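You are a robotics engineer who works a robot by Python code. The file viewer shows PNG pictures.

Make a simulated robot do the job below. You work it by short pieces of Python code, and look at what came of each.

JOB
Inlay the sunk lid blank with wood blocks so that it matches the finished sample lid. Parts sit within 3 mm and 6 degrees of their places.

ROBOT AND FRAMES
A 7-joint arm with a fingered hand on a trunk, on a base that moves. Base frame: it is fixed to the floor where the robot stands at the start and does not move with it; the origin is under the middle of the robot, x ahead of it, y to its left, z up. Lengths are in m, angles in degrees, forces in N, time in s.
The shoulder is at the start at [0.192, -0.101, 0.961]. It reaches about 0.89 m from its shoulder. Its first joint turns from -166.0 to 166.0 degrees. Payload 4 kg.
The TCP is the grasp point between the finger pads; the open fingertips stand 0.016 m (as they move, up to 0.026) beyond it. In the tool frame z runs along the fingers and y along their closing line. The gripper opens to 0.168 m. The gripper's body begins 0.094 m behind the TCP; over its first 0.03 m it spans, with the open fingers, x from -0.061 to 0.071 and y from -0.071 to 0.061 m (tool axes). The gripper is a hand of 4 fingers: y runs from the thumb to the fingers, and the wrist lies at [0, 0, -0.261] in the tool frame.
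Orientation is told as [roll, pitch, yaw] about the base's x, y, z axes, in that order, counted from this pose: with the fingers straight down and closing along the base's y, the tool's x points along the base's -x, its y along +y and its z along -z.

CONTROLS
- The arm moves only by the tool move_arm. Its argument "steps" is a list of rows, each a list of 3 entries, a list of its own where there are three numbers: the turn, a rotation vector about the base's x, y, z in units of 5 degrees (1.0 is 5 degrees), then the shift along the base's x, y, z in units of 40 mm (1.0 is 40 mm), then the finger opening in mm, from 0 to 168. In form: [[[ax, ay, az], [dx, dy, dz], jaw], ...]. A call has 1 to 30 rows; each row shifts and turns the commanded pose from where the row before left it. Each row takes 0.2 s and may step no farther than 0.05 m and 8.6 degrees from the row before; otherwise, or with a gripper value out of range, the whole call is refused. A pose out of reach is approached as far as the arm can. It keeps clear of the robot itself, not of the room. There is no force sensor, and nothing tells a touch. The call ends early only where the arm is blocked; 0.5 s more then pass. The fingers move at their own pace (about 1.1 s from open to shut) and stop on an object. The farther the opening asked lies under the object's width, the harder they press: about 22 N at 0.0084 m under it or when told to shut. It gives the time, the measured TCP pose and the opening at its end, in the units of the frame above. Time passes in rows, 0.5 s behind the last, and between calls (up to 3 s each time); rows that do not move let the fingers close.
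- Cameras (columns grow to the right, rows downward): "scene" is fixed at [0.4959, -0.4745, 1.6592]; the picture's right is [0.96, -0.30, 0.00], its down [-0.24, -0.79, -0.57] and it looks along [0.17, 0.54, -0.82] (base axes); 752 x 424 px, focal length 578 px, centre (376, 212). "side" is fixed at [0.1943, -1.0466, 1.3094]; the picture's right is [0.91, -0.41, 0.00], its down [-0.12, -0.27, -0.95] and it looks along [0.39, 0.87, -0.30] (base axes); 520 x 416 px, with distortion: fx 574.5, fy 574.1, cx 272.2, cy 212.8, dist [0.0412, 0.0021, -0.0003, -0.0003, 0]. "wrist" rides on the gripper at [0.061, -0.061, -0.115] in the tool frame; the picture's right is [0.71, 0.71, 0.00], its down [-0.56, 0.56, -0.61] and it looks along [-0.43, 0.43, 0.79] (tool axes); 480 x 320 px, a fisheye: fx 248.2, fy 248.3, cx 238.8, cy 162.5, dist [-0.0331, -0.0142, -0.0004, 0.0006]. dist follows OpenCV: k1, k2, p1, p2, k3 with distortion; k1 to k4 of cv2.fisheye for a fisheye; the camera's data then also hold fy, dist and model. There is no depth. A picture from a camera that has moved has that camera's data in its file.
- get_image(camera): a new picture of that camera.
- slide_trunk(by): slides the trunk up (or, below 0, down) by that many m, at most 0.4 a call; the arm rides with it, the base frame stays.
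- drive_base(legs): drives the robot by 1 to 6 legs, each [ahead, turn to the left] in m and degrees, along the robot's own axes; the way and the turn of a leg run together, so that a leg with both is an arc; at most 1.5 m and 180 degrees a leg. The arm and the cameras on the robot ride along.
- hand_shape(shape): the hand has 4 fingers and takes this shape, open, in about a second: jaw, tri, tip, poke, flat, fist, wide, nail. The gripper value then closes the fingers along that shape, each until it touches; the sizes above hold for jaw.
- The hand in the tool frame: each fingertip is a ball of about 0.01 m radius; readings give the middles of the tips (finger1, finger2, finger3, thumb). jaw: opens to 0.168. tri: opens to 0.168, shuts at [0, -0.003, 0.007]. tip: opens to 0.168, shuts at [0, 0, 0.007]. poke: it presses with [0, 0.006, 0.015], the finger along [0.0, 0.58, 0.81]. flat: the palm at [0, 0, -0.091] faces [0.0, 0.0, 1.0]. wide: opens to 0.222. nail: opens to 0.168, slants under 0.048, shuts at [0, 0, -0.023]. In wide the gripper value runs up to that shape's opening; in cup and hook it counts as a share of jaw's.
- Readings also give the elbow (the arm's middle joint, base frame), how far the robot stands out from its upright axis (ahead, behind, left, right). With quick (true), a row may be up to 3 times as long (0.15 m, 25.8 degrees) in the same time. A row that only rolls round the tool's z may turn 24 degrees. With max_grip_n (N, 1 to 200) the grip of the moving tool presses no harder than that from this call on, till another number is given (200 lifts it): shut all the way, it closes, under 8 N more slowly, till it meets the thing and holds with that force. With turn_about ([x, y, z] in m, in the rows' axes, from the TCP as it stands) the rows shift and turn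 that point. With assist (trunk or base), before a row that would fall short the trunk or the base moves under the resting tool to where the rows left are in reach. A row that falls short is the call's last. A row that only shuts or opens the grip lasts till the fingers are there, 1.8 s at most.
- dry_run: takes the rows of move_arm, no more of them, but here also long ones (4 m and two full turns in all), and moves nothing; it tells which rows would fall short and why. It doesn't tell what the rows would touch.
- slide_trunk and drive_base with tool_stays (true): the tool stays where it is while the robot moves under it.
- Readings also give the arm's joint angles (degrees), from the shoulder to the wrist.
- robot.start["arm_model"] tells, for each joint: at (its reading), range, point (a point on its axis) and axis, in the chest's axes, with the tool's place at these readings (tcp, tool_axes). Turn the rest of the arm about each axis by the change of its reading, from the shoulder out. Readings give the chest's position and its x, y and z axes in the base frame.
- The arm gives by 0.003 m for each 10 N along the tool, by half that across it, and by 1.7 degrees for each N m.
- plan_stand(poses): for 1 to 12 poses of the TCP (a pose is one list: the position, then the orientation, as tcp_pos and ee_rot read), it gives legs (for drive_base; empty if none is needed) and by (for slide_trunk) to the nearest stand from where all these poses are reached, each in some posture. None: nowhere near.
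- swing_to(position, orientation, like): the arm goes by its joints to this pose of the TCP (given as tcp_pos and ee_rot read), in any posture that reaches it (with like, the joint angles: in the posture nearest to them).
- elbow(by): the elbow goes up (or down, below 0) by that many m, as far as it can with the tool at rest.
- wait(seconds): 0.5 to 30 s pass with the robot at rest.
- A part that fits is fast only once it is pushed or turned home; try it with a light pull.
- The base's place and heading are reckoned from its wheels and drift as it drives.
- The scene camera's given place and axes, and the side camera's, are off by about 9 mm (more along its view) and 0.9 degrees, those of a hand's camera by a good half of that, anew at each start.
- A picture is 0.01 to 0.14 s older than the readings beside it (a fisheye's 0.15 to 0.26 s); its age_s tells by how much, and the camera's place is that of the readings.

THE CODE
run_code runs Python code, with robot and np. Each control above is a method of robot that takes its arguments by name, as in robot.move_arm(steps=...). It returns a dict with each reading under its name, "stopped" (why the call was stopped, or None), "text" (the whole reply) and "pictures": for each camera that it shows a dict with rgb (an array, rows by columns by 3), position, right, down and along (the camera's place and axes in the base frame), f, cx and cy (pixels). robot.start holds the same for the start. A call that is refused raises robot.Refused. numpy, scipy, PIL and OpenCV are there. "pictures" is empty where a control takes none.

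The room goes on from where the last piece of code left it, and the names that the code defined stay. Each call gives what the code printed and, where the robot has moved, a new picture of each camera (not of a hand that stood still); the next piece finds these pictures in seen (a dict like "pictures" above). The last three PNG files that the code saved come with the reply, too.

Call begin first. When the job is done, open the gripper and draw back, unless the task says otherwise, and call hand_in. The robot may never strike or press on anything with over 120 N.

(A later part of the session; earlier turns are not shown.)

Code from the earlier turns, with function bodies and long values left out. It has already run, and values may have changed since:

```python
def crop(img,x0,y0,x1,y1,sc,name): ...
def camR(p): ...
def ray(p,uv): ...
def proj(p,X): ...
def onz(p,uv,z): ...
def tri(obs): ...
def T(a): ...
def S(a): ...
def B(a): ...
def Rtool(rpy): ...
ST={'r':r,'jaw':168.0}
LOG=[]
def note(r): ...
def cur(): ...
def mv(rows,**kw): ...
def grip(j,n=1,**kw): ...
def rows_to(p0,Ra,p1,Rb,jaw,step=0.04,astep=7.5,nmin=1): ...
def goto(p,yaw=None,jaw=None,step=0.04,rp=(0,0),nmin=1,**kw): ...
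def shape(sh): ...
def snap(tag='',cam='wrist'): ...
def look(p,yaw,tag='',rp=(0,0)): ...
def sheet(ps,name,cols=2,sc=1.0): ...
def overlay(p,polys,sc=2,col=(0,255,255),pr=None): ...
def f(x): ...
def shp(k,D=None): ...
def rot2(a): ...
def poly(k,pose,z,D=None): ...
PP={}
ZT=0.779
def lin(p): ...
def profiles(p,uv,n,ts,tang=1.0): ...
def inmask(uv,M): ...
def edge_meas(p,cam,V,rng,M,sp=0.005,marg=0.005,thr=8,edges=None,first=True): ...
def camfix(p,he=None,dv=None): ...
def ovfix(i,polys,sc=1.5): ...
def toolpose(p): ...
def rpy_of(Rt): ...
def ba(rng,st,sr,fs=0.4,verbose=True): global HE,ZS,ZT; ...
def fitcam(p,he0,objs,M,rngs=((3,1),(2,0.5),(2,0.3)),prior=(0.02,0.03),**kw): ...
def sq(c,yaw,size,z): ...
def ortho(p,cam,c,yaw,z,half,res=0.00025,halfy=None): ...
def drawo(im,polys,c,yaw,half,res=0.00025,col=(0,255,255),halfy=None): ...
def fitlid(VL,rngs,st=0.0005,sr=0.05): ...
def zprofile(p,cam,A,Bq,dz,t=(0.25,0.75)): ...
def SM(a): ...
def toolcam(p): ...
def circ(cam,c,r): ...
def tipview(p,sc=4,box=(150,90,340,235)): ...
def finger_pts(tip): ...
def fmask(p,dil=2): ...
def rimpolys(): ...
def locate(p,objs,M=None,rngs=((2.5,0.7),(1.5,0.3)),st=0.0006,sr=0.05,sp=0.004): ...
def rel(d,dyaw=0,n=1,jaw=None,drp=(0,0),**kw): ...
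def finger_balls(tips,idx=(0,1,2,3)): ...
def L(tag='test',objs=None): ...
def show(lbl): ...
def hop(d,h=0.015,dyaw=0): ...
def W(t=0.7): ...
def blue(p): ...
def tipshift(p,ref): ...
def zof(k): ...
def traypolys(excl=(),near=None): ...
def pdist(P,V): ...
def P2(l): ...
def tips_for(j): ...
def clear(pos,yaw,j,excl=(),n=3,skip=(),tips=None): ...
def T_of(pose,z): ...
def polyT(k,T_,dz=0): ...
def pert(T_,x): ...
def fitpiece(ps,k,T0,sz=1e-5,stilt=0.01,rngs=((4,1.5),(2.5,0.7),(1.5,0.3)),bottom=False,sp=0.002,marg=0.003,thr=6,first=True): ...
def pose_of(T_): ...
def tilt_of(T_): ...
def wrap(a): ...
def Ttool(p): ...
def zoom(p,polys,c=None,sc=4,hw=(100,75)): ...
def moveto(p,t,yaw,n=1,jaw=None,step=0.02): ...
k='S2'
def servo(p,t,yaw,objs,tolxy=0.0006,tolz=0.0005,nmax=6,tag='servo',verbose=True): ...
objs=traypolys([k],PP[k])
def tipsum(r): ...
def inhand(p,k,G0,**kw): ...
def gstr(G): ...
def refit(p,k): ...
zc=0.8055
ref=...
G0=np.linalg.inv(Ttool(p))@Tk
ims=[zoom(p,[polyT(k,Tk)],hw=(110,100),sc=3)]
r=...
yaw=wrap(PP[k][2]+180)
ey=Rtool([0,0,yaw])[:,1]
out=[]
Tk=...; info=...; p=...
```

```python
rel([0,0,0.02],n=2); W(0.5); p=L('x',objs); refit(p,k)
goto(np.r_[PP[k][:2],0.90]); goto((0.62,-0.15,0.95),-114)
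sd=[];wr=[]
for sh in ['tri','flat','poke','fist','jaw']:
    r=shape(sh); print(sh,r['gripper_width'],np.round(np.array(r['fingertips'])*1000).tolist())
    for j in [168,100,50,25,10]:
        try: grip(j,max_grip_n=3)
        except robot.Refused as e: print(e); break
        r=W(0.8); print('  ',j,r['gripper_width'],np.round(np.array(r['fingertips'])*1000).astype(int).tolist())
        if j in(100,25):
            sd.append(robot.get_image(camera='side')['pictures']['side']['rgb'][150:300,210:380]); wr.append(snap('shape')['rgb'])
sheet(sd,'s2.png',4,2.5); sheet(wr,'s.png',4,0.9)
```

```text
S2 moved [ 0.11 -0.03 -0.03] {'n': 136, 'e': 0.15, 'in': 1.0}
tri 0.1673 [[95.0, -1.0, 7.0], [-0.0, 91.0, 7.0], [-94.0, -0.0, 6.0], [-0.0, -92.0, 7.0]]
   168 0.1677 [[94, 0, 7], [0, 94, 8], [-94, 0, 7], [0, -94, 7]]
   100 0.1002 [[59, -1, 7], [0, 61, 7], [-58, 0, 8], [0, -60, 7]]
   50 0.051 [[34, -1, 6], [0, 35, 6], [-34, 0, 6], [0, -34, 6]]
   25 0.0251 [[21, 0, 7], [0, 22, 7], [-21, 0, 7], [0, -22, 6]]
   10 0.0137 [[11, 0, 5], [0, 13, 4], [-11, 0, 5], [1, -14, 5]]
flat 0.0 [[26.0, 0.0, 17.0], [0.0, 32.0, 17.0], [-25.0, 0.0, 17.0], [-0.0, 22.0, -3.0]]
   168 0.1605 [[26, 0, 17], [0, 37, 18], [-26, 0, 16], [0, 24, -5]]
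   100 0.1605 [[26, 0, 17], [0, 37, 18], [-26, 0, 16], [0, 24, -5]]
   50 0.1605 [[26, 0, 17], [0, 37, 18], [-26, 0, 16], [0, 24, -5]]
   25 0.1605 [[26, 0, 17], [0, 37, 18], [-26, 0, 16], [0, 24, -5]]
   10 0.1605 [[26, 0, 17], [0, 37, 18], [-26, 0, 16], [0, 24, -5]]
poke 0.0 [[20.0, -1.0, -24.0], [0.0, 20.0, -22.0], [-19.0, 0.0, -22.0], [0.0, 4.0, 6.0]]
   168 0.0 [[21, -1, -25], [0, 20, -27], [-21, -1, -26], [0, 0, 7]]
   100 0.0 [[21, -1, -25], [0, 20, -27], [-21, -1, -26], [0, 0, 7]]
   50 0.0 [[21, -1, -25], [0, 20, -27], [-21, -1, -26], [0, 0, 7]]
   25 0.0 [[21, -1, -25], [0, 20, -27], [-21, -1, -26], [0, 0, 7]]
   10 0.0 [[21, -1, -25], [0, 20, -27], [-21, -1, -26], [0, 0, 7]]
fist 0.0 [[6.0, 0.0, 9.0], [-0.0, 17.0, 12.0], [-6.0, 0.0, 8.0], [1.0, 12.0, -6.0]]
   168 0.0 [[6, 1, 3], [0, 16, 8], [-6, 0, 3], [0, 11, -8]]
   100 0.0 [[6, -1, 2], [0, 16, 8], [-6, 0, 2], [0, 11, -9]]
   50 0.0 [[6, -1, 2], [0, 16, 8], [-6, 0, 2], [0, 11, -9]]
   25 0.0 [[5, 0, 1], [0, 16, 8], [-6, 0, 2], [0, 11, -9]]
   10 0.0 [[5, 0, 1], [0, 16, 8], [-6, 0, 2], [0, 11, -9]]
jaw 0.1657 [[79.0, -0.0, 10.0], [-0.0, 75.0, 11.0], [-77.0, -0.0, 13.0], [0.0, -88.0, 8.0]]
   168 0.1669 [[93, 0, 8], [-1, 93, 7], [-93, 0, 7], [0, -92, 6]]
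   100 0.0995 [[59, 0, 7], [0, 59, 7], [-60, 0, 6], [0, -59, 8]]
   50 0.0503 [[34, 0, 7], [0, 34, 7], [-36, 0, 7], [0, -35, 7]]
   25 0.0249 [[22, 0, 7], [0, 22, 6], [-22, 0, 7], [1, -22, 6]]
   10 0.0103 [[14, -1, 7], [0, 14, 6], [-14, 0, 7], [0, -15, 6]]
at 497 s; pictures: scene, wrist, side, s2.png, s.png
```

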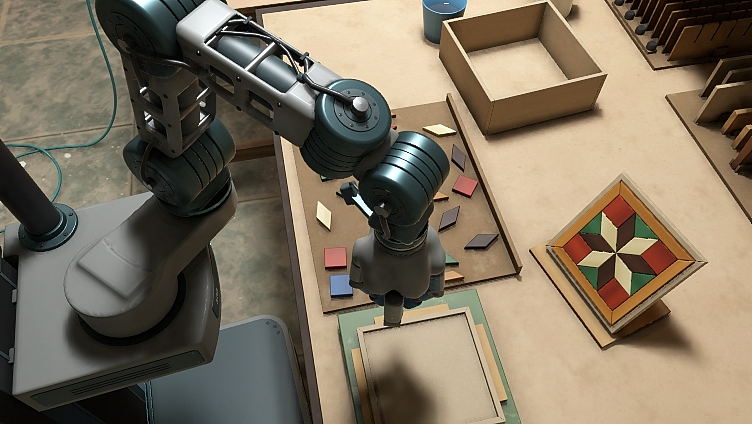

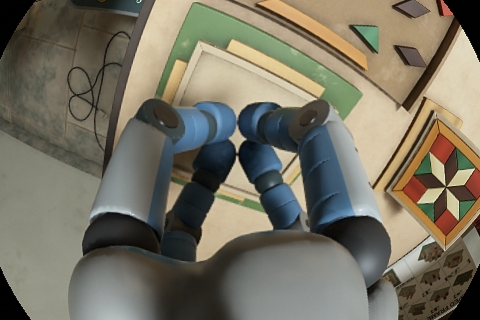

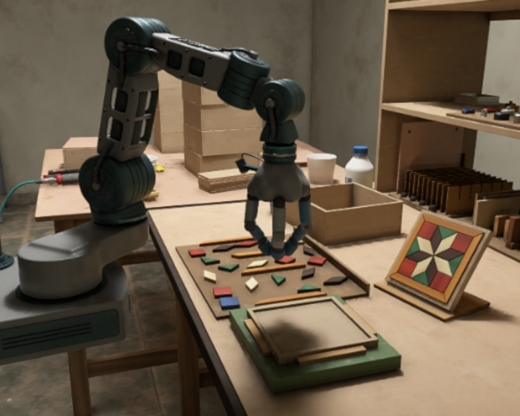

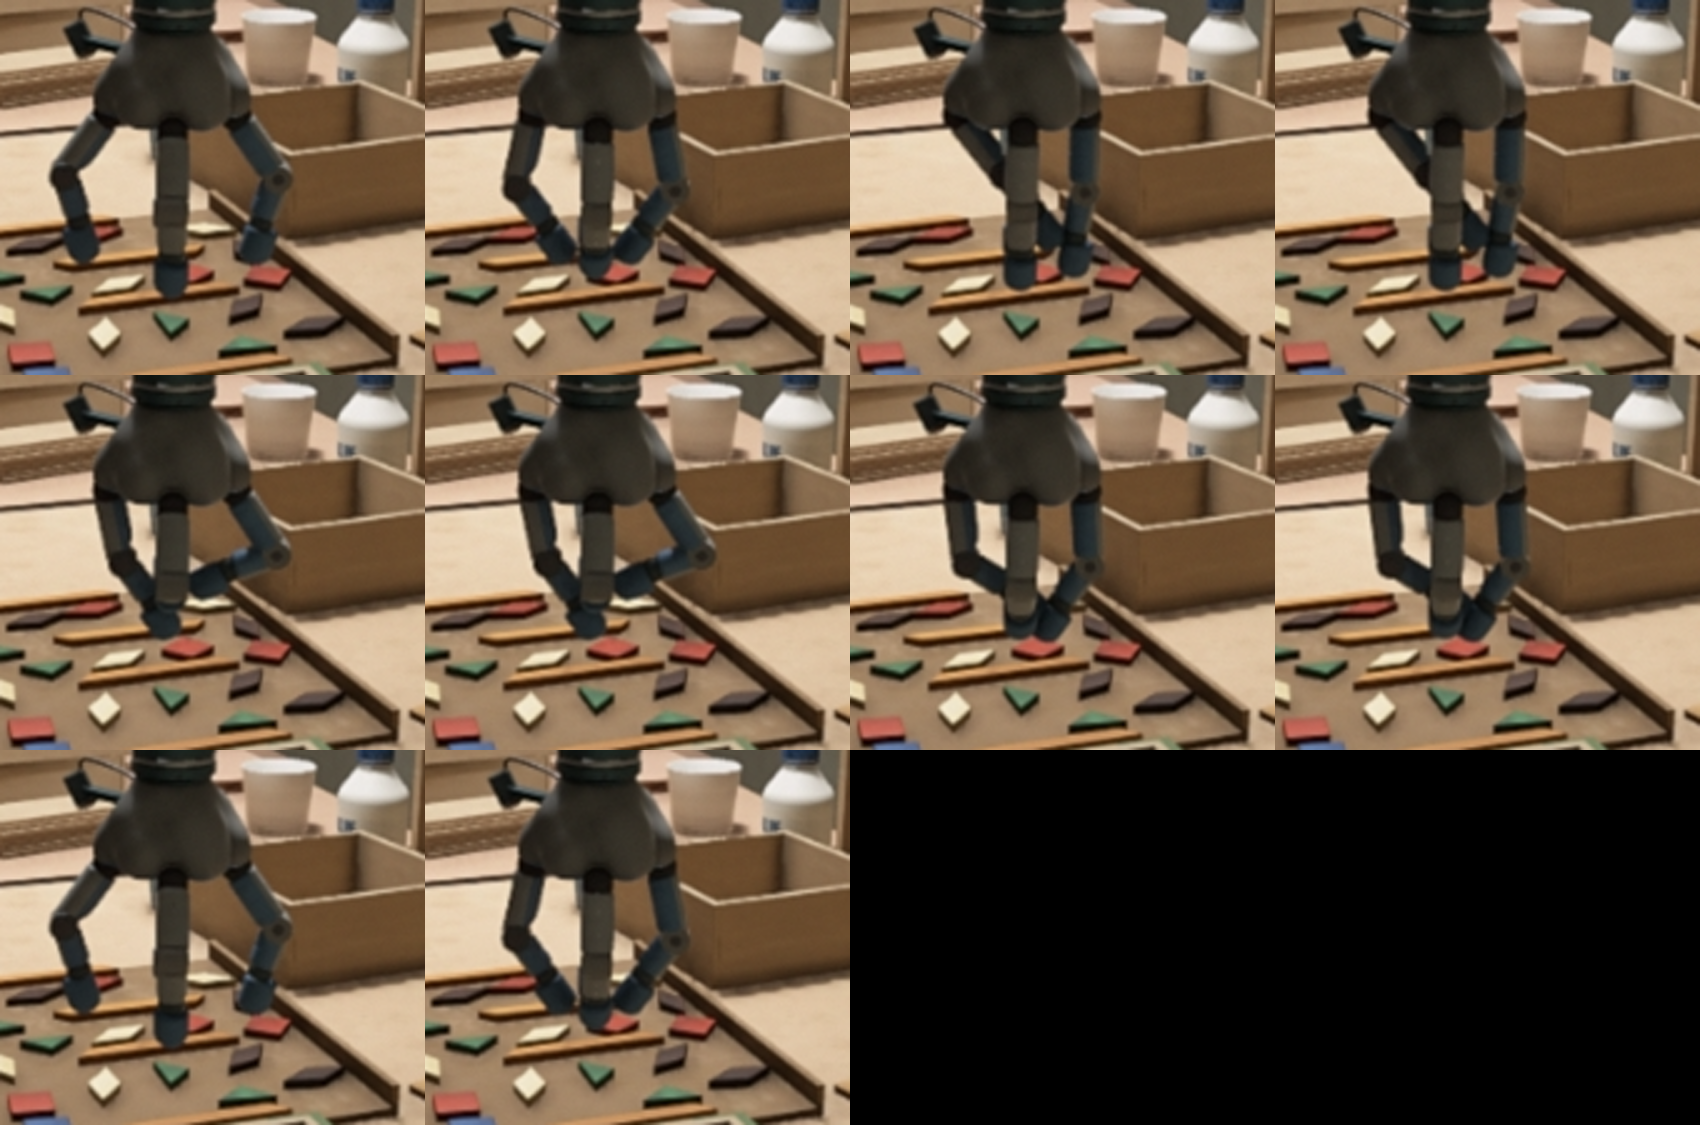

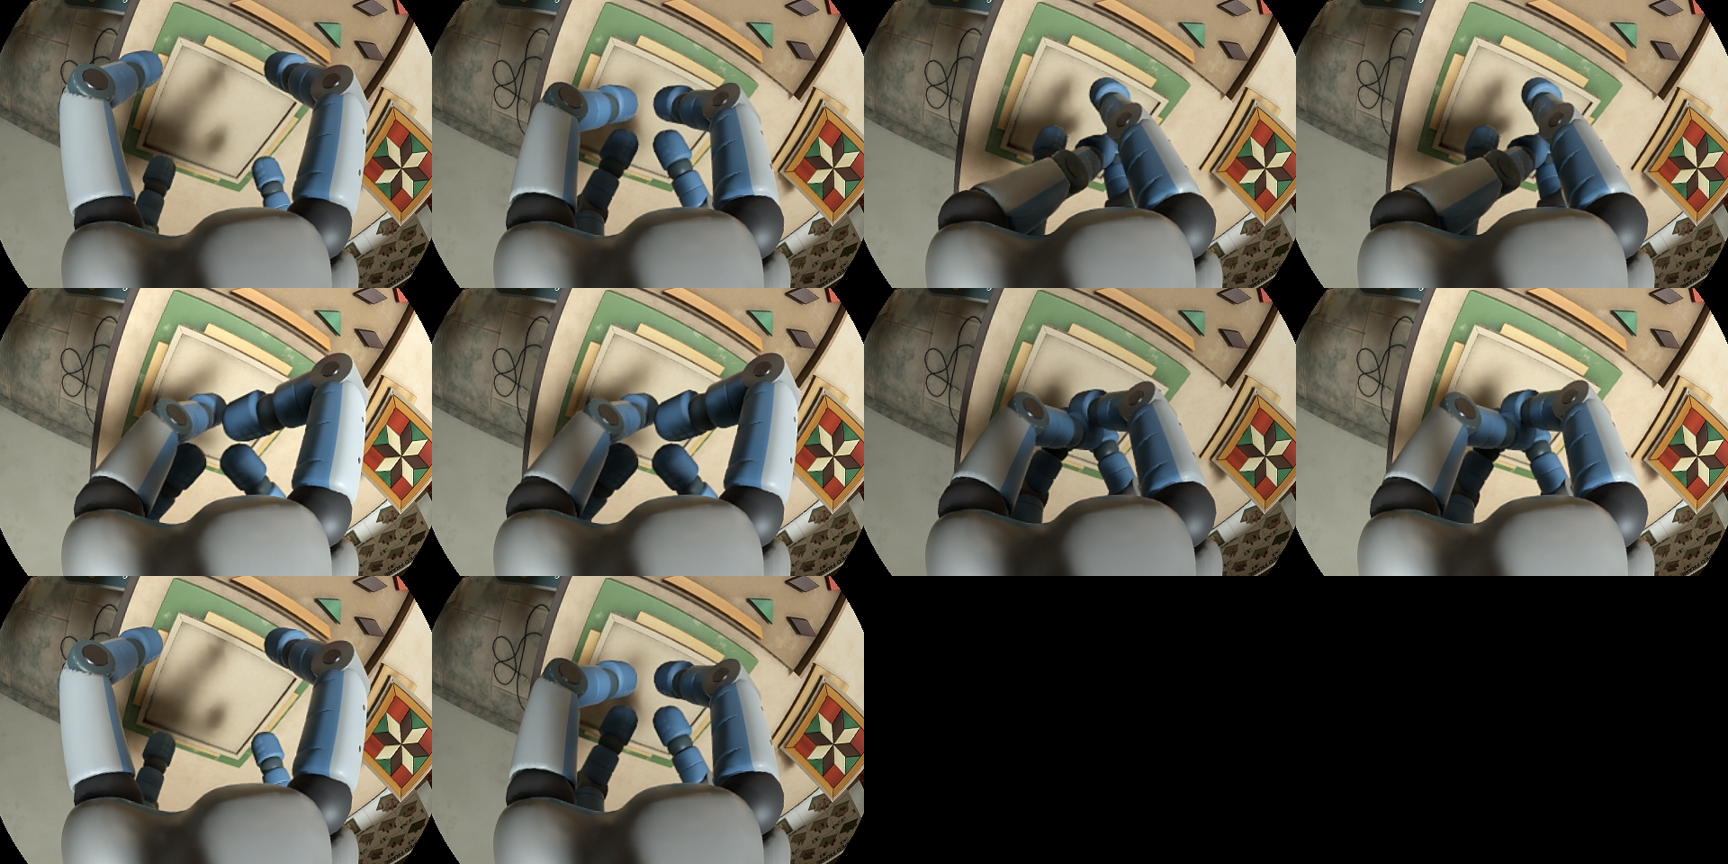

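```python
def tips4(j): a=(j+19)/2000; return [[a,0,0.0068],[0,a,0.0068],[-a,0,0.0068],[0,-a,0.0068]]
def tipsum(r): 
    t=np.array(r['fingertips'])*1000; return f"w {r['gripper_width']*1000:.1f} r {np.hypot(t[:,0],t[:,1]).round(1)} z {t[:,2].round(1)}"
yaw=wrap(PP[k][2]+180)-45
print(clear(np.r_[PP[k][:2],0.807],yaw,40,[k],tips=tips4(40)))
grip(40,max_grip_n=200); goto(np.r_[PP[k][:2],0.90],yaw); goto(np.r_[PP[k][:2],0.825]); r=W(); print(tipsum(r),r['joint angles'])
p=L('pick',objs); Tk=refit(p,k); yaw=wrap(PP[k][2]+180)-45
p=servo(p,np.r_[PP[k][:2],0.811],yaw,objs,0.0006,0.001)
zc=0.8065; rel([0,0,zc-p['t'][2]]); r=W(); p=L('x',objs); print(p['t'],tipsum(r))
r=grip(0,max_grip_n=3); r=W(1.5); p=L('x',objs)
Tk,info=fitpiece(p,k,T_of(PP[k],ZT)); print(p['t'],tipsum(r),pose_of(Tk)-PP[k],info)
G0=np.linalg.inv(Ttool(p))@Tk; pg=p; print(gstr(G0)); ims=[zoom(p,[polyT(k,Tk)],hw=(110,150),sc=3)]
for dz,t in [(0.002,0.6),(0.002,0.6),(0.002,0.6),(0,3),(0,3),(0,3)]:
    if dz: rel([0,0,dz],n=2)
    r=W(t); p=L('lift',objs); G,info=inhand(p,k,G0); print(p['t'],tipsum(r),gstr(G),info)
ims.append(zoom(p,[polyT(k,Ttool(p)@G0)],hw=(110,150),sc=3)); sheet(ims,'s.png',2)
```

```text
[(7.5, 'R2'), (20.1, 'C2'), (25.9, 'xr')]
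w 39.8 r [28.9 29.6 29.2 29.2] z [7.  6.5 7.1 6.9] [-64.3, 57.4, 33.1, 97.8, 0.2, 49.0, -31.8]
S2 moved [ 0.53 -0.08  0.06] {'n': 152, 'e': 0.23, 'in': 0.81}
servo 5 [ 0.39  0.01 -0.69] [  0.01  -0.14 -51.43] 183
[0.7441 0.1992 0.8066] w 40.2 r [28.9 29.6 29.2 29.2] z [7.  6.5 7.1 6.9]
[0.7441 0.1996 0.8067] w 25.4 r [21.8 21.7 20.9 19.4] z [5.7 5.5 6.5 5.5] [ 0.0006  0.0013 -0.0877] {'n': 93, 'e': 0.19, 'in': 0.88}
[0.25 0.71 6.49] yaw -44.93 tilt [-0.1 -0. ]
[0.7438 0.1988 0.8093] w 24.1 r [19.4 19.6 18.8 18.2] z [6.2 5.4 5.1 6. ] [0.25 0.45 6.49] yaw -45.26 tilt [-0.1 -0. ] {'n': 87, 'e': 0.25, 'in': 0.86}
[0.7438 0.1988 0.8108] w 21.7 r [18.6 17.3 17.4 17.7] z [5.4 5.1 5.1 6.4] [0.39 0.48 6.49] yaw -45.19 tilt [-0.1 -0. ] {'n': 81, 'e': 0.31, 'in': 0.91}
[0.7447 0.1989 0.8127] w 20.5 r [16.4 17.3 15.9 17.2] z [5.1 5.1 4.4 6.2] [0.49 0.06 6.49] yaw -46.07 tilt [-0.1 -0. ] {'n': 75, 'e': 0.2, 'in': 0.83}
[0.7447 0.1989 0.8127] w 20.5 r [16.4 17.3 15.9 17.2] z [5.1 5.1 4.4 6.2] [0.47 0.07 6.49] yaw -46.09 tilt [-0.1 -0. ] {'n': 74, 'e': 0.19, 'in': 0.82}
[0.7447 0.1989 0.8127] w 20.5 r [16.4 17.3 15.9 17.2] z [5.1 5.1 4.4 6.2] [0.48 0.07 6.49] yaw -46.08 tilt [-0.1 -0. ] {'n': 73, 'e': 0.19, 'in': 0.81}
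[0.7447 0.1989 0.8127] w 20.5 r [16.4 17.3 15.9 17.2] z [5.1 5.1 4.4 6.2] [0.49 0.07 6.49] yaw -46.08 tilt [-0.1 -0. ] {'n': 74, 'e': 0.21, 'in': 0.78}
at 526 s; pictures: scene, wrist, side, s.png
```

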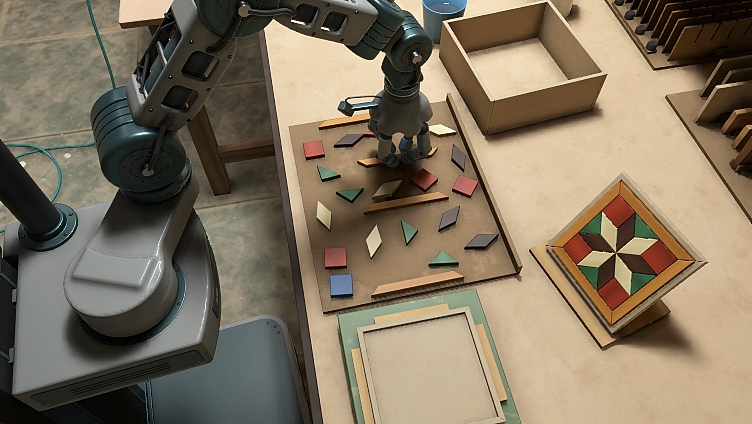

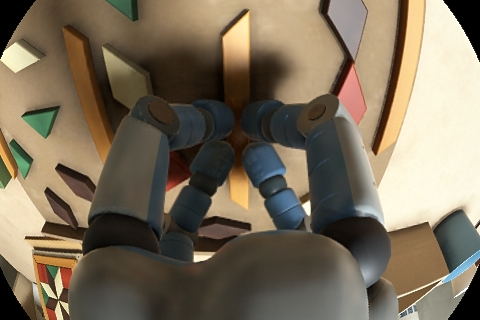

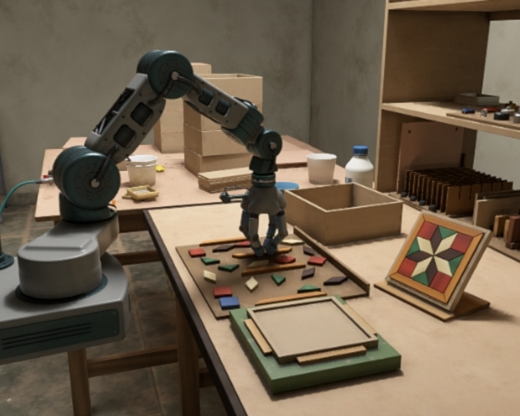

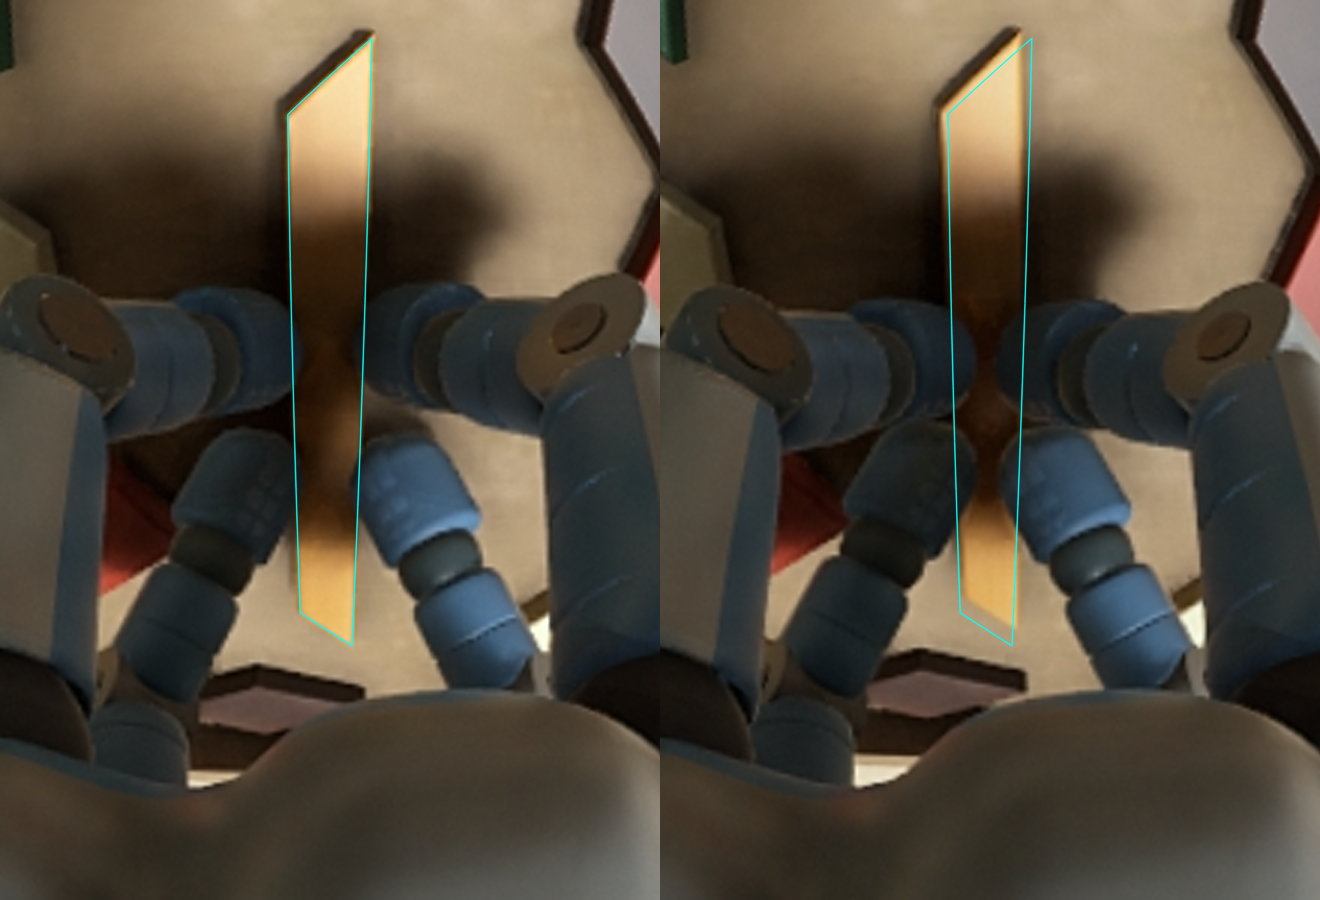

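```python
grip(40,max_grip_n=200); rel([0,0,0.015],n=2); W(); p=L('x',objs); refit(p,k)
goto(np.r_[PP[k][:2],0.88]); shape('tip')
k='C4'; objs=traypolys([k],PP[k])
for d in (22.5,-22.5,202.5,157.5): print(wrap(PP[k][2]+d),clear(np.r_[PP[k][:2],0.807],PP[k][2]+d,36,[k]))
```

```text
S2 moved [1.   0.52 0.98] {'n': 153, 'e': 0.32, 'in': 0.78}
-92.44062790776192 [(6.2, 'jig'), (6.7, 'R4'), (8.0, 'G2')]
-137.44062790776192 [(7.3, 'xb'), (11.1, 'S3'), (19.0, 'C2')]
87.55937209223805 [(6.2, 'jig'), (6.7, 'R4'), (8.0, 'G2')]
42.55937209223808 [(7.3, 'xb'), (11.1, 'S3'), (19.0, 'C2')]
at 530 s; pictures: scene, wrist, side
```

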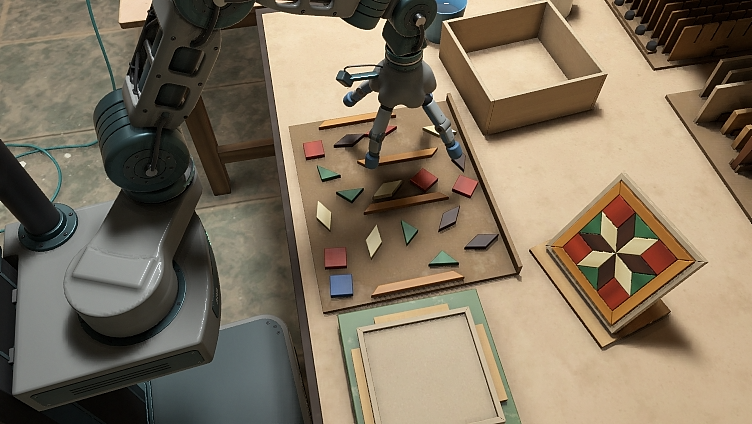

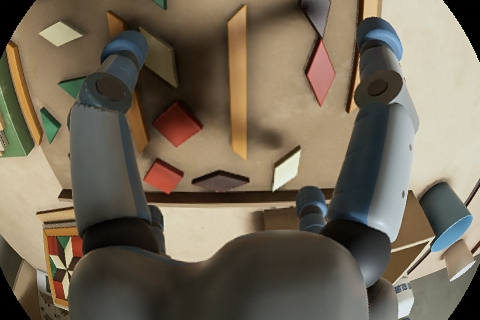

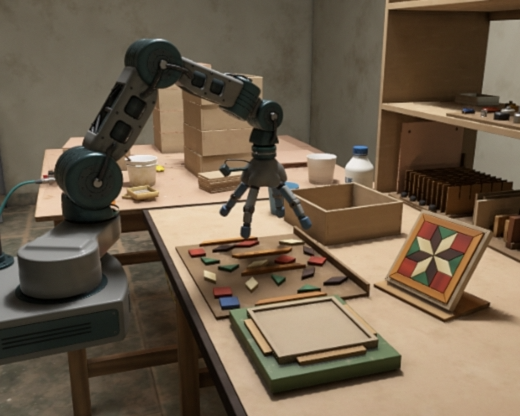

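```python
def tipsum(r): 
    t=np.array(r['fingertips'])*1000; return f"w {r['gripper_width']*1000:.1f} r {np.hypot(t[:,0],t[:,1]).round(1)} z {t[:,2].round(1)} t {r['time_s']}"
dY=-22.5; yaw=PP[k][2]+dY
grip(35); goto(np.r_[PP[k][:2],0.88],yaw); goto(np.r_[PP[k][:2],0.825]); r=W(); print(tipsum(r),r['joint angles'])
p=L('pick',objs); Tk=refit(p,k); yaw=PP[k][2]+dY
p=servo(p,np.r_[PP[k][:2],0.811],yaw,objs,0.0006,0.001)
zc=0.8058; rel([0,0,zc-p['t'][2]]); r=W(); p=L('x',objs); print(p['t'],tipsum(r))
r=grip(0,max_grip_n=2.5); r=W(1.0); p=L('x',objs)
Tk,info=fitpiece(p,k,T_of(PP[k],ZT)); print(p['t'],tipsum(r),pose_of(Tk)-PP[k],info)
G0=np.linalg.inv(Ttool(p))@Tk; pg=p; print(gstr(G0)); ims=[zoom(p,[polyT(k,Tk)],hw=(70,60),sc=3)]
for dz,t in [(0.009,0),(0,0.5),(0,0.5),(0,1),(0,2),(0,3),(0,3)]:
    if dz: r=rel([0,0,dz],n=1)
    if t: r=W(t)
    p=L('lift',objs); G,info=inhand(p,k,G0); print(p['t'],tipsum(r),gstr(G),info)
    ims.append(zoom(p,[polyT(k,Ttool(p)@G0)],hw=(70,60),sc=3))
sheet(ims,'s.png',4)
```

```text
w 34.9 r [124.6  27.  124.6  27. ] z [-12.4   6.8 -11.1   6.7] t 537.3 [-62.7, 82.5, 17.9, 120.8, 0.3, 41.3, 27.4]
C4 moved [-0.04 -0.16 -0.21] {'n': 59, 'e': 0.15, 'in': 0.93}
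servo 3 [ 0.28  0.16 -0.45] [  -0.1     0.2  -137.41] 122
[0.644  0.0316 0.8064] w 35.8 r [124.6  27.  124.6  26.6] z [-12.4   6.4 -11.1   5.8] t 542.4
[0.6445 0.0306 0.8067] w 22.2 r [117.6  22.6 115.4  18.8] z [-5.8  7.  -4.6  6.9] t 544.2 [ 0.0021 -0.002   0.3779] {'n': 48, 'e': 0.19, 'in': 0.85}
[0.48 1.3  6.48] yaw 157.35 tilt [0.3 0.3]
[0.6434 0.0327 0.8126] w 21.1 r [114.5  21.3 115.   18.8] z [-3.7  7.  -5.1  6.9] t 544.8 [0.54 0.88 6.48] yaw 157.34 tilt [0.3 0.3] {'n': 48, 'e': 0.22, 'in': 0.81}
[0.6435 0.0325 0.8143] w 11.9 r [120.8  16.2 121.3  13.6] z [-10.3   5.8  -9.9   5.8] t 545.3 [-0.32  0.45  6.48] yaw 156.01 tilt [0.3 0.3] {'n': 23, 'e': 0.23, 'in': 0.78}
[0.6433 0.0326 0.8159] w 3.6 r [123.7  12.4 124.4  11.7] z [-11.9   7.3 -12.2   7.4] t 545.9 [-0.61  1.12  6.48] yaw 155.74 tilt [0.3 0.3] {'n': 21, 'e': 0.23, 'in': 0.86}
[0.6434 0.0325 0.8151] w 4.9 r [114.   12.4 114.7  11.7] z [-3.6  7.3 -5.3  7.4] t 546.9 [-0.21  0.58  6.48] yaw 156.35 tilt [0.3 0.3] {'n': 20, 'e': 0.31, 'in': 0.85}
[0.6434 0.0325 0.815 ] w 5.0 r [114.   12.4 113.9  11.7] z [-3.6  7.3 -3.2  7.4] t 548.9 [-0.19  0.57  6.48] yaw 156.31 tilt [0.3 0.3] {'n': 20, 'e': 0.32, 'in': 0.9}
[0.6434 0.0325 0.815 ] w 5.0 r [114.   12.4 113.9  11.7] z [-3.6  7.3 -3.2  7.4] t 551.9 [-0.8   1.18  6.48] yaw 155.85 tilt [0.3 0.3] {'n': 20, 'e': 0.2, 'in': 0.75}
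[0.6434 0.0325 0.815 ] w 5.0 r [114.   12.4 113.9  11.7] z [-3.6  7.3 -3.2  7.4] t 554.9 [-0.49  0.93  6.48] yaw 156.26 tilt [0.3 0.3] {'n': 21, 'e': 0.34, 'in': 0.9}
at 555 s; pictures: scene, wrist, side, s.png
```

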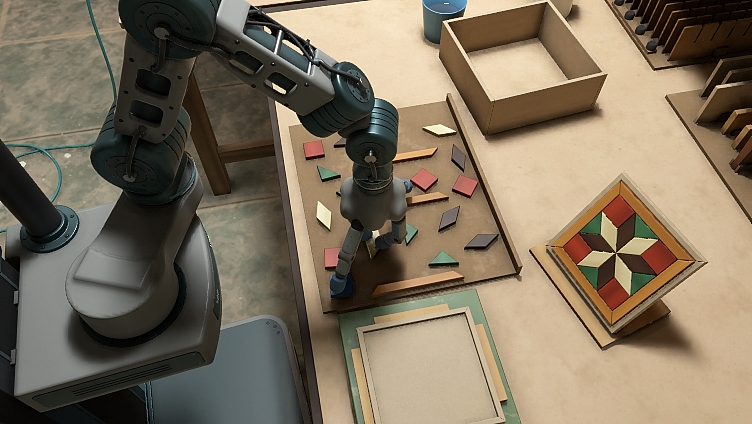

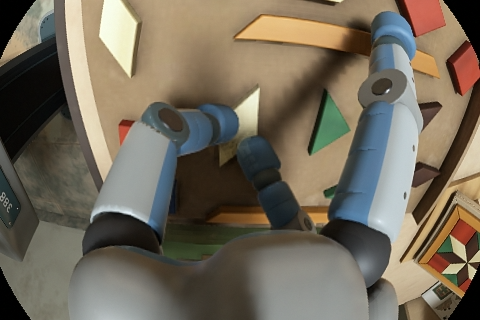

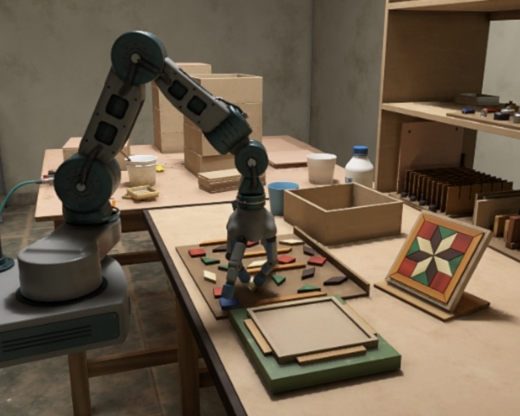

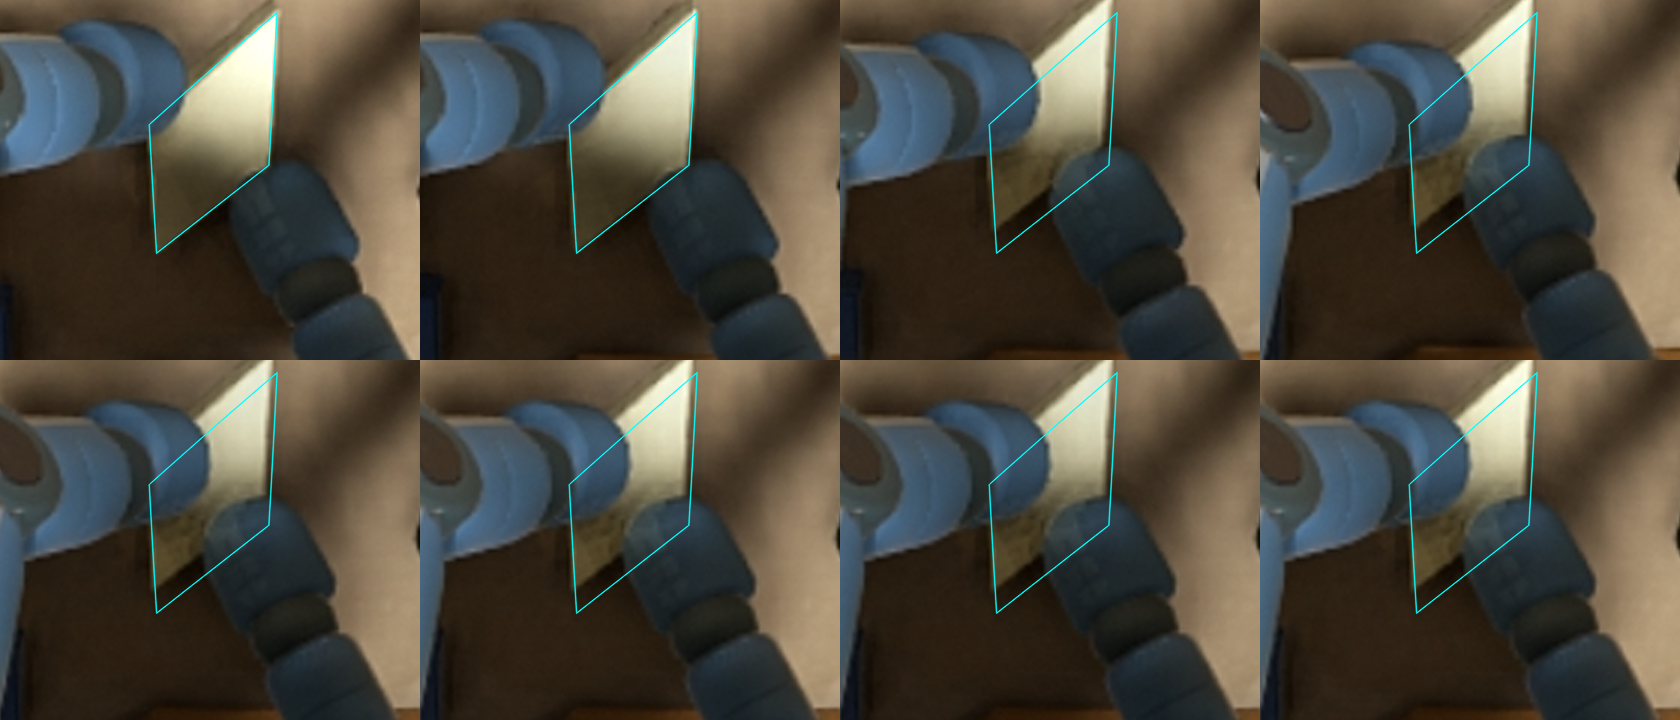

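```python
rel([0,0,0.008]); grip(35,max_grip_n=200); W(1.0); p=L('x',objs); refit(p,k)
grip(6); r=W(1.0); print(tipsum(r)); p=L('x',objs)
p=servo(p,np.r_[PP[k][:2],0.819],yaw,objs,0.0008,0.001)
ex=Rtool([0,0,yaw])[:,0]
for zc,sg in [(0.8142,1),(0.8125,-1)]:
    rel([0,0,zc-p['t'][2]]); r=W(); p=L('x',objs); print(p['t'],tipsum(r)); Tk=refit(p,k); t0=p['t'].copy()
    for i in range(2):
        rel(sg*ex*0.002,n=1); r=W(); p=L('x',objs); print(np.round((p['t']-t0)*1000,2),tipsum(r)); Tk=refit(p,k)
    rel([0,0,0.005]); W(); p=L('x',objs)
sheet([zoom(p,[polyT(k,Tk)],hw=(70,60),sc=4)],'s.png',1)
```

```text
C4 moved [0.59 0.38 2.61] {'n': 60, 'e': 0.19, 'in': 0.92}
w 5.3 r [124.3  12.3 124.4  11.7] z [-12.6   6.6 -13.    6.6] t 559.7
servo 1 [-0.52  0.33  0.35] [  -0.08    0.27 -137.9 ] 136
[0.6443 0.0327 0.8162] w 6.2 r [124.3  12.3 124.4  11.7] z [-12.6   6.6 -13.    6.6] t 562.0
C4 moved [ 0.27  0.14 -0.57] {'n': 37, 'e': 0.18, 'in': 0.97}
[1.36 0.33 0.12] w 6.3 r [124.3  12.3 124.4  11.8] z [-12.6   6.6 -13.    6.7] t 563.3
C4 moved [0.2  0.02 0.15] {'n': 37, 'e': 0.09, 'in': 0.89}
[ 2.72  1.59 -0.1 ] w 5.8 r [124.3  13.9 124.4  12. ] z [-12.6   6.8 -13.    5.8] t 564.8
C4 moved [0.18 0.18 0.08] {'n': 37, 'e': 0.13, 'in': 0.95}
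[0.6478 0.0347 0.8147] w 6.9 r [124.3  13.9 124.4  12.4] z [-12.6   6.8 -13.    6.3] t 567.6
C4 moved [-0.34 -0.39 -2.12] {'n': 39, 'e': 0.19, 'in': 0.97}
[-0.41 -0.17 -0.66] w 9.7 r [105.7  13.8 104.6  13.7] z [0.9 6.2 0.2 5.4] t 569.0
C4 moved [-0.25 -0.35 -0.22] {'n': 40, 'e': 0.19, 'in': 0.97}
[-1.49 -1.61 -0.59] w 8.6 r [98.3 13.8 97.  13.7] z [5.5 6.2 4.6 5.4] t 570.5
C4 moved [-1.17 -1.35 -0.13] {'n': 40, 'e': 0.16, 'in': 0.97}
at 572 s; pictures: scene, wrist, side, s.png
```

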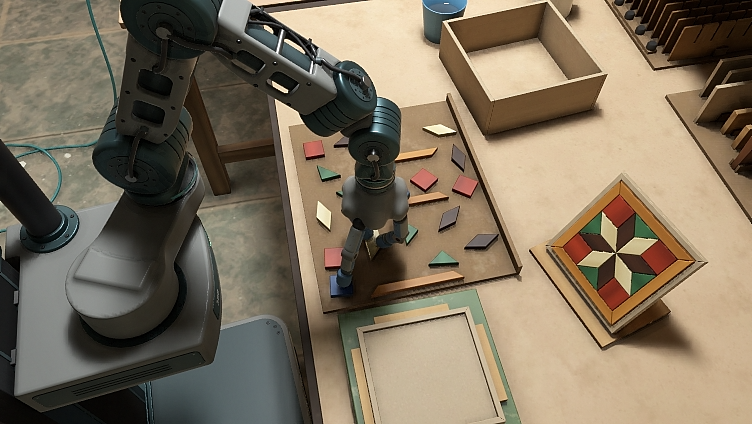

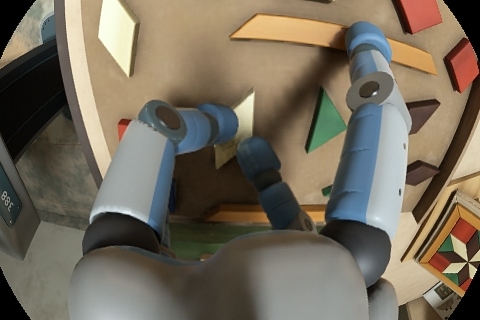

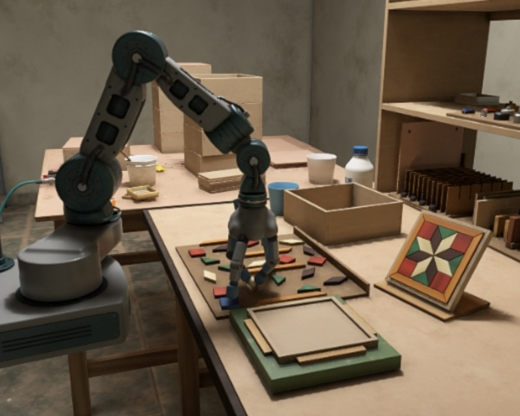

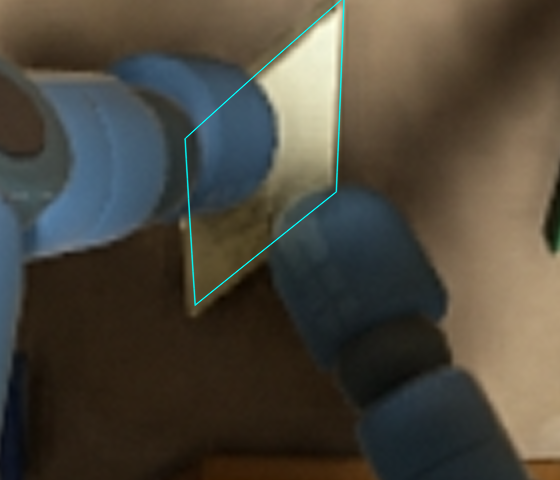

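```python
r=W(); p=L('x',objs); print(p['t'],tipsum(r)); print(r['text'])
Tk,info=fitpiece(p,k,T_of(PP[k],ZT),rngs=((6,2),(4,1.5),(2.5,0.7),(1.5,0.3))); print(pose_of(Tk)-PP[k],info)
a=robot.get_image(camera='side')['pictures']['side']['rgb']; crop(a,210,250,300,310,10,'s2.png')
sheet([zoom(LOG[-3],[],hw=(70,60),sc=5),zoom(p,[polyT(k,Tk)],hw=(70,60),sc=5)],'s.png',2)
```

```text
[0.6453 0.0323 0.8172] w 8.6 r [98.3 13.8 97.  13.7] z [5.5 6.2 4.6 5.4] t 572.6
time_s: 572.6
tcp_pos: [0.6441, 0.0329, 0.8172]
ee_rot: [-0.4, 0.1, -137.8]
gripper_width: 0.0086
shape: tip
fingertips: [[0.0983, -0.0001, 0.0055], [0.0002, 0.0138, 0.0062], [-0.097, -0.0008, 0.0046], [-0.0006, -0.0137, 0.0054]]
joint angles: [-60.9, 81.6, 18.1, 121.6, -0.4, 40.7, 27.5]
elbow: [0.444, 0.1032, 1.2733]
trunk travel left (down, up): [-0.519, 0.071]
robot x, y, heading: [0.195, 0.0039, 0.0]
stands out: [0.536, 0.255, 0.267, 0.267]
chest position: [0.1971, 0.0005, 1.0349]
chest axes: [[1.0, 0.0013, 0.0], [-0.0013, 1.0, -0.0001], [0.0, 0.0001, 1.0]]
[-0.001  -0.0017 -1.2386] {'n': 39, 'e': 0.2, 'in': 0.74}
at 573 s; pictures: scene, wrist, side, s2.png, s.png
```

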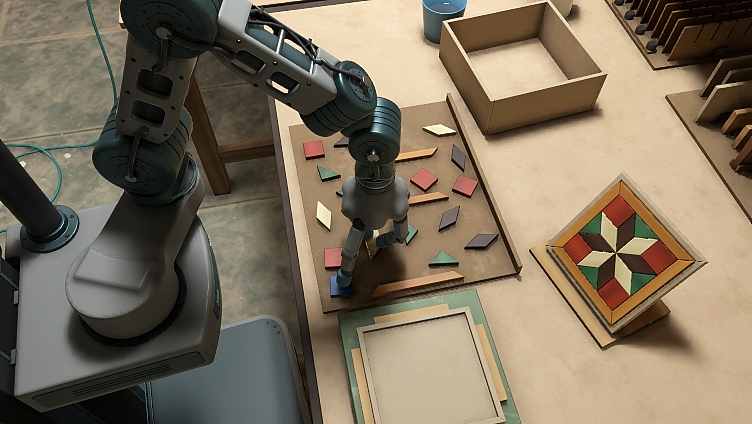

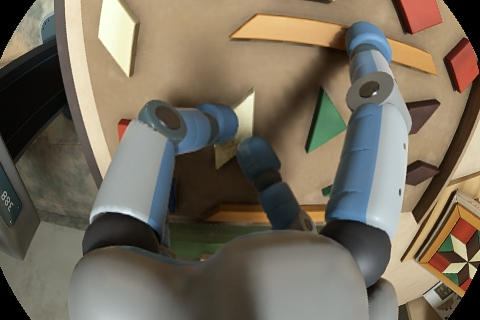

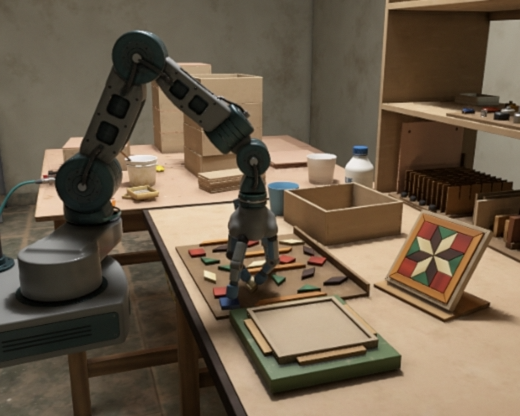

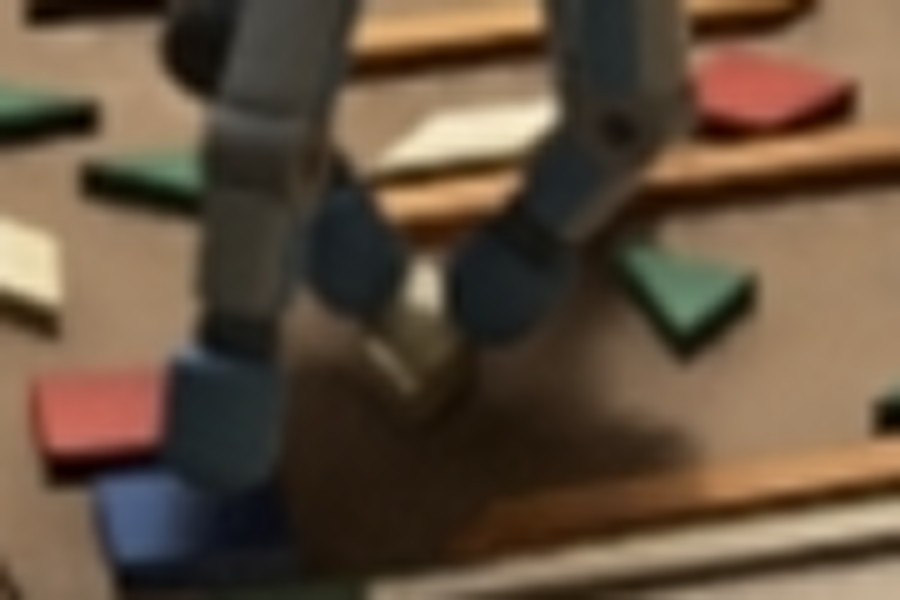

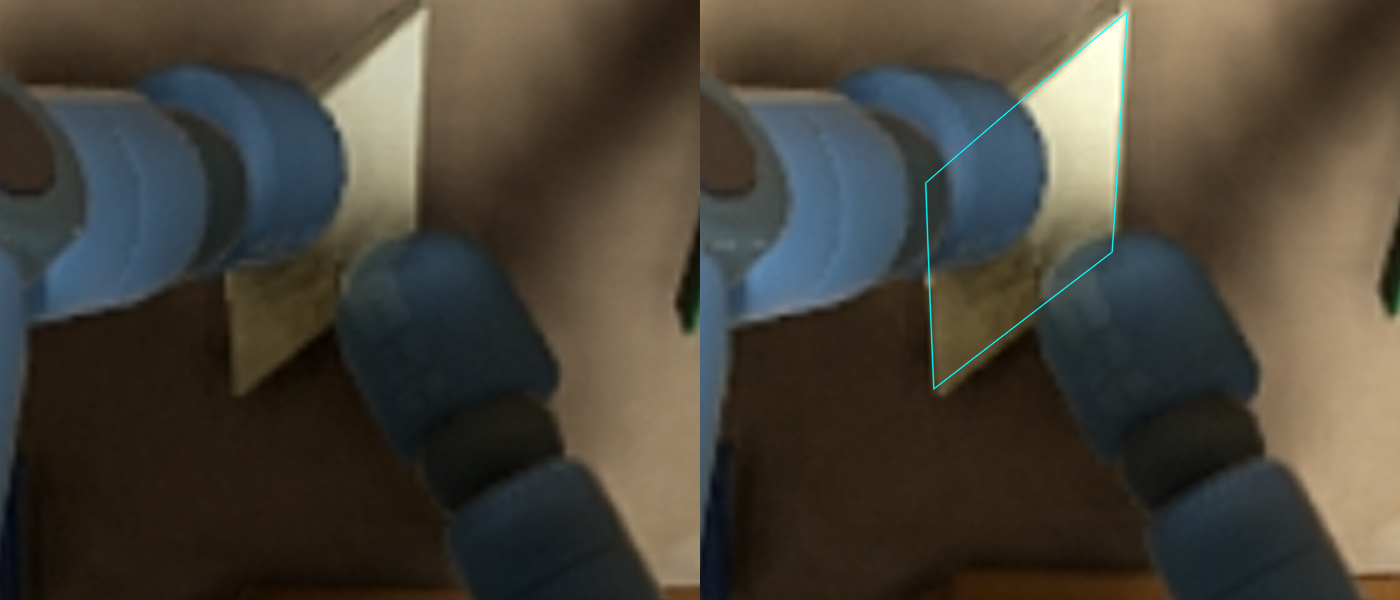

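```python
pg=LOG[-3]; Tg,info=fitpiece(pg,k,T_of(PP[k],ZT)); G0=np.linalg.inv(Ttool(pg))@Tg; print(pg['t'],gstr(G0))
ims=[];sd=[]
for dz,t in [(0.004,0.7),(0.008,0.7),(0,3),(0,5)]:
    if dz: r=rel([0,0,dz],n=2)
    r=W(t); p=L('lift',objs); G,info=inhand(p,k,G0); print(p['t'],tipsum(r),gstr(G),info)
    ims.append(zoom(p,[polyT(k,Ttool(p)@G0)],hw=(70,70),sc=3)); sd.append(robot.get_image(camera='side')['pictures']['side']['rgb'][245:305,220:290])
sheet(ims,'s.png',4); sheet(sd,'s2.png',4,6)
```

```text
[0.6463 0.0331 0.8142] [-3.95 -0.21 13.95] yaw 157.52 tilt [ 0.2 -0.2]
[0.6447 0.0316 0.8206] w 8.6 r [98.3 13.8 97.  13.7] z [5.5 6.2 4.6 5.4] t 574.1 [-3.86 -0.11 13.95] yaw 157.54 tilt [ 0.2 -0.2] {'n': 40, 'e': 0.21, 'in': 0.95}
[0.645  0.0323 0.8299] w 8.6 r [98.3 13.8 97.  13.7] z [5.5 6.2 4.6 5.4] t 575.4 [-3.67 -0.12 13.95] yaw 157.53 tilt [ 0.2 -0.2] {'n': 39, 'e': 0.25, 'in': 0.87}
[0.6449 0.0323 0.8299] w 8.6 r [98.3 13.8 97.  13.7] z [5.5 6.2 4.6 5.4] t 578.4 [-3.65 -0.13 13.95] yaw 157.48 tilt [ 0.2 -0.2] {'n': 39, 'e': 0.23, 'in': 0.85}
[0.6449 0.0324 0.8298] w 8.6 r [98.3 13.8 97.  13.7] z [5.5 6.2 4.6 5.4] t 583.4 [-3.69 -0.12 13.95] yaw 157.49 tilt [ 0.2 -0.2] {'n': 39, 'e': 0.22, 'in': 0.87}
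at 583 s; pictures: scene, wrist, side, s.png, s2.png
```

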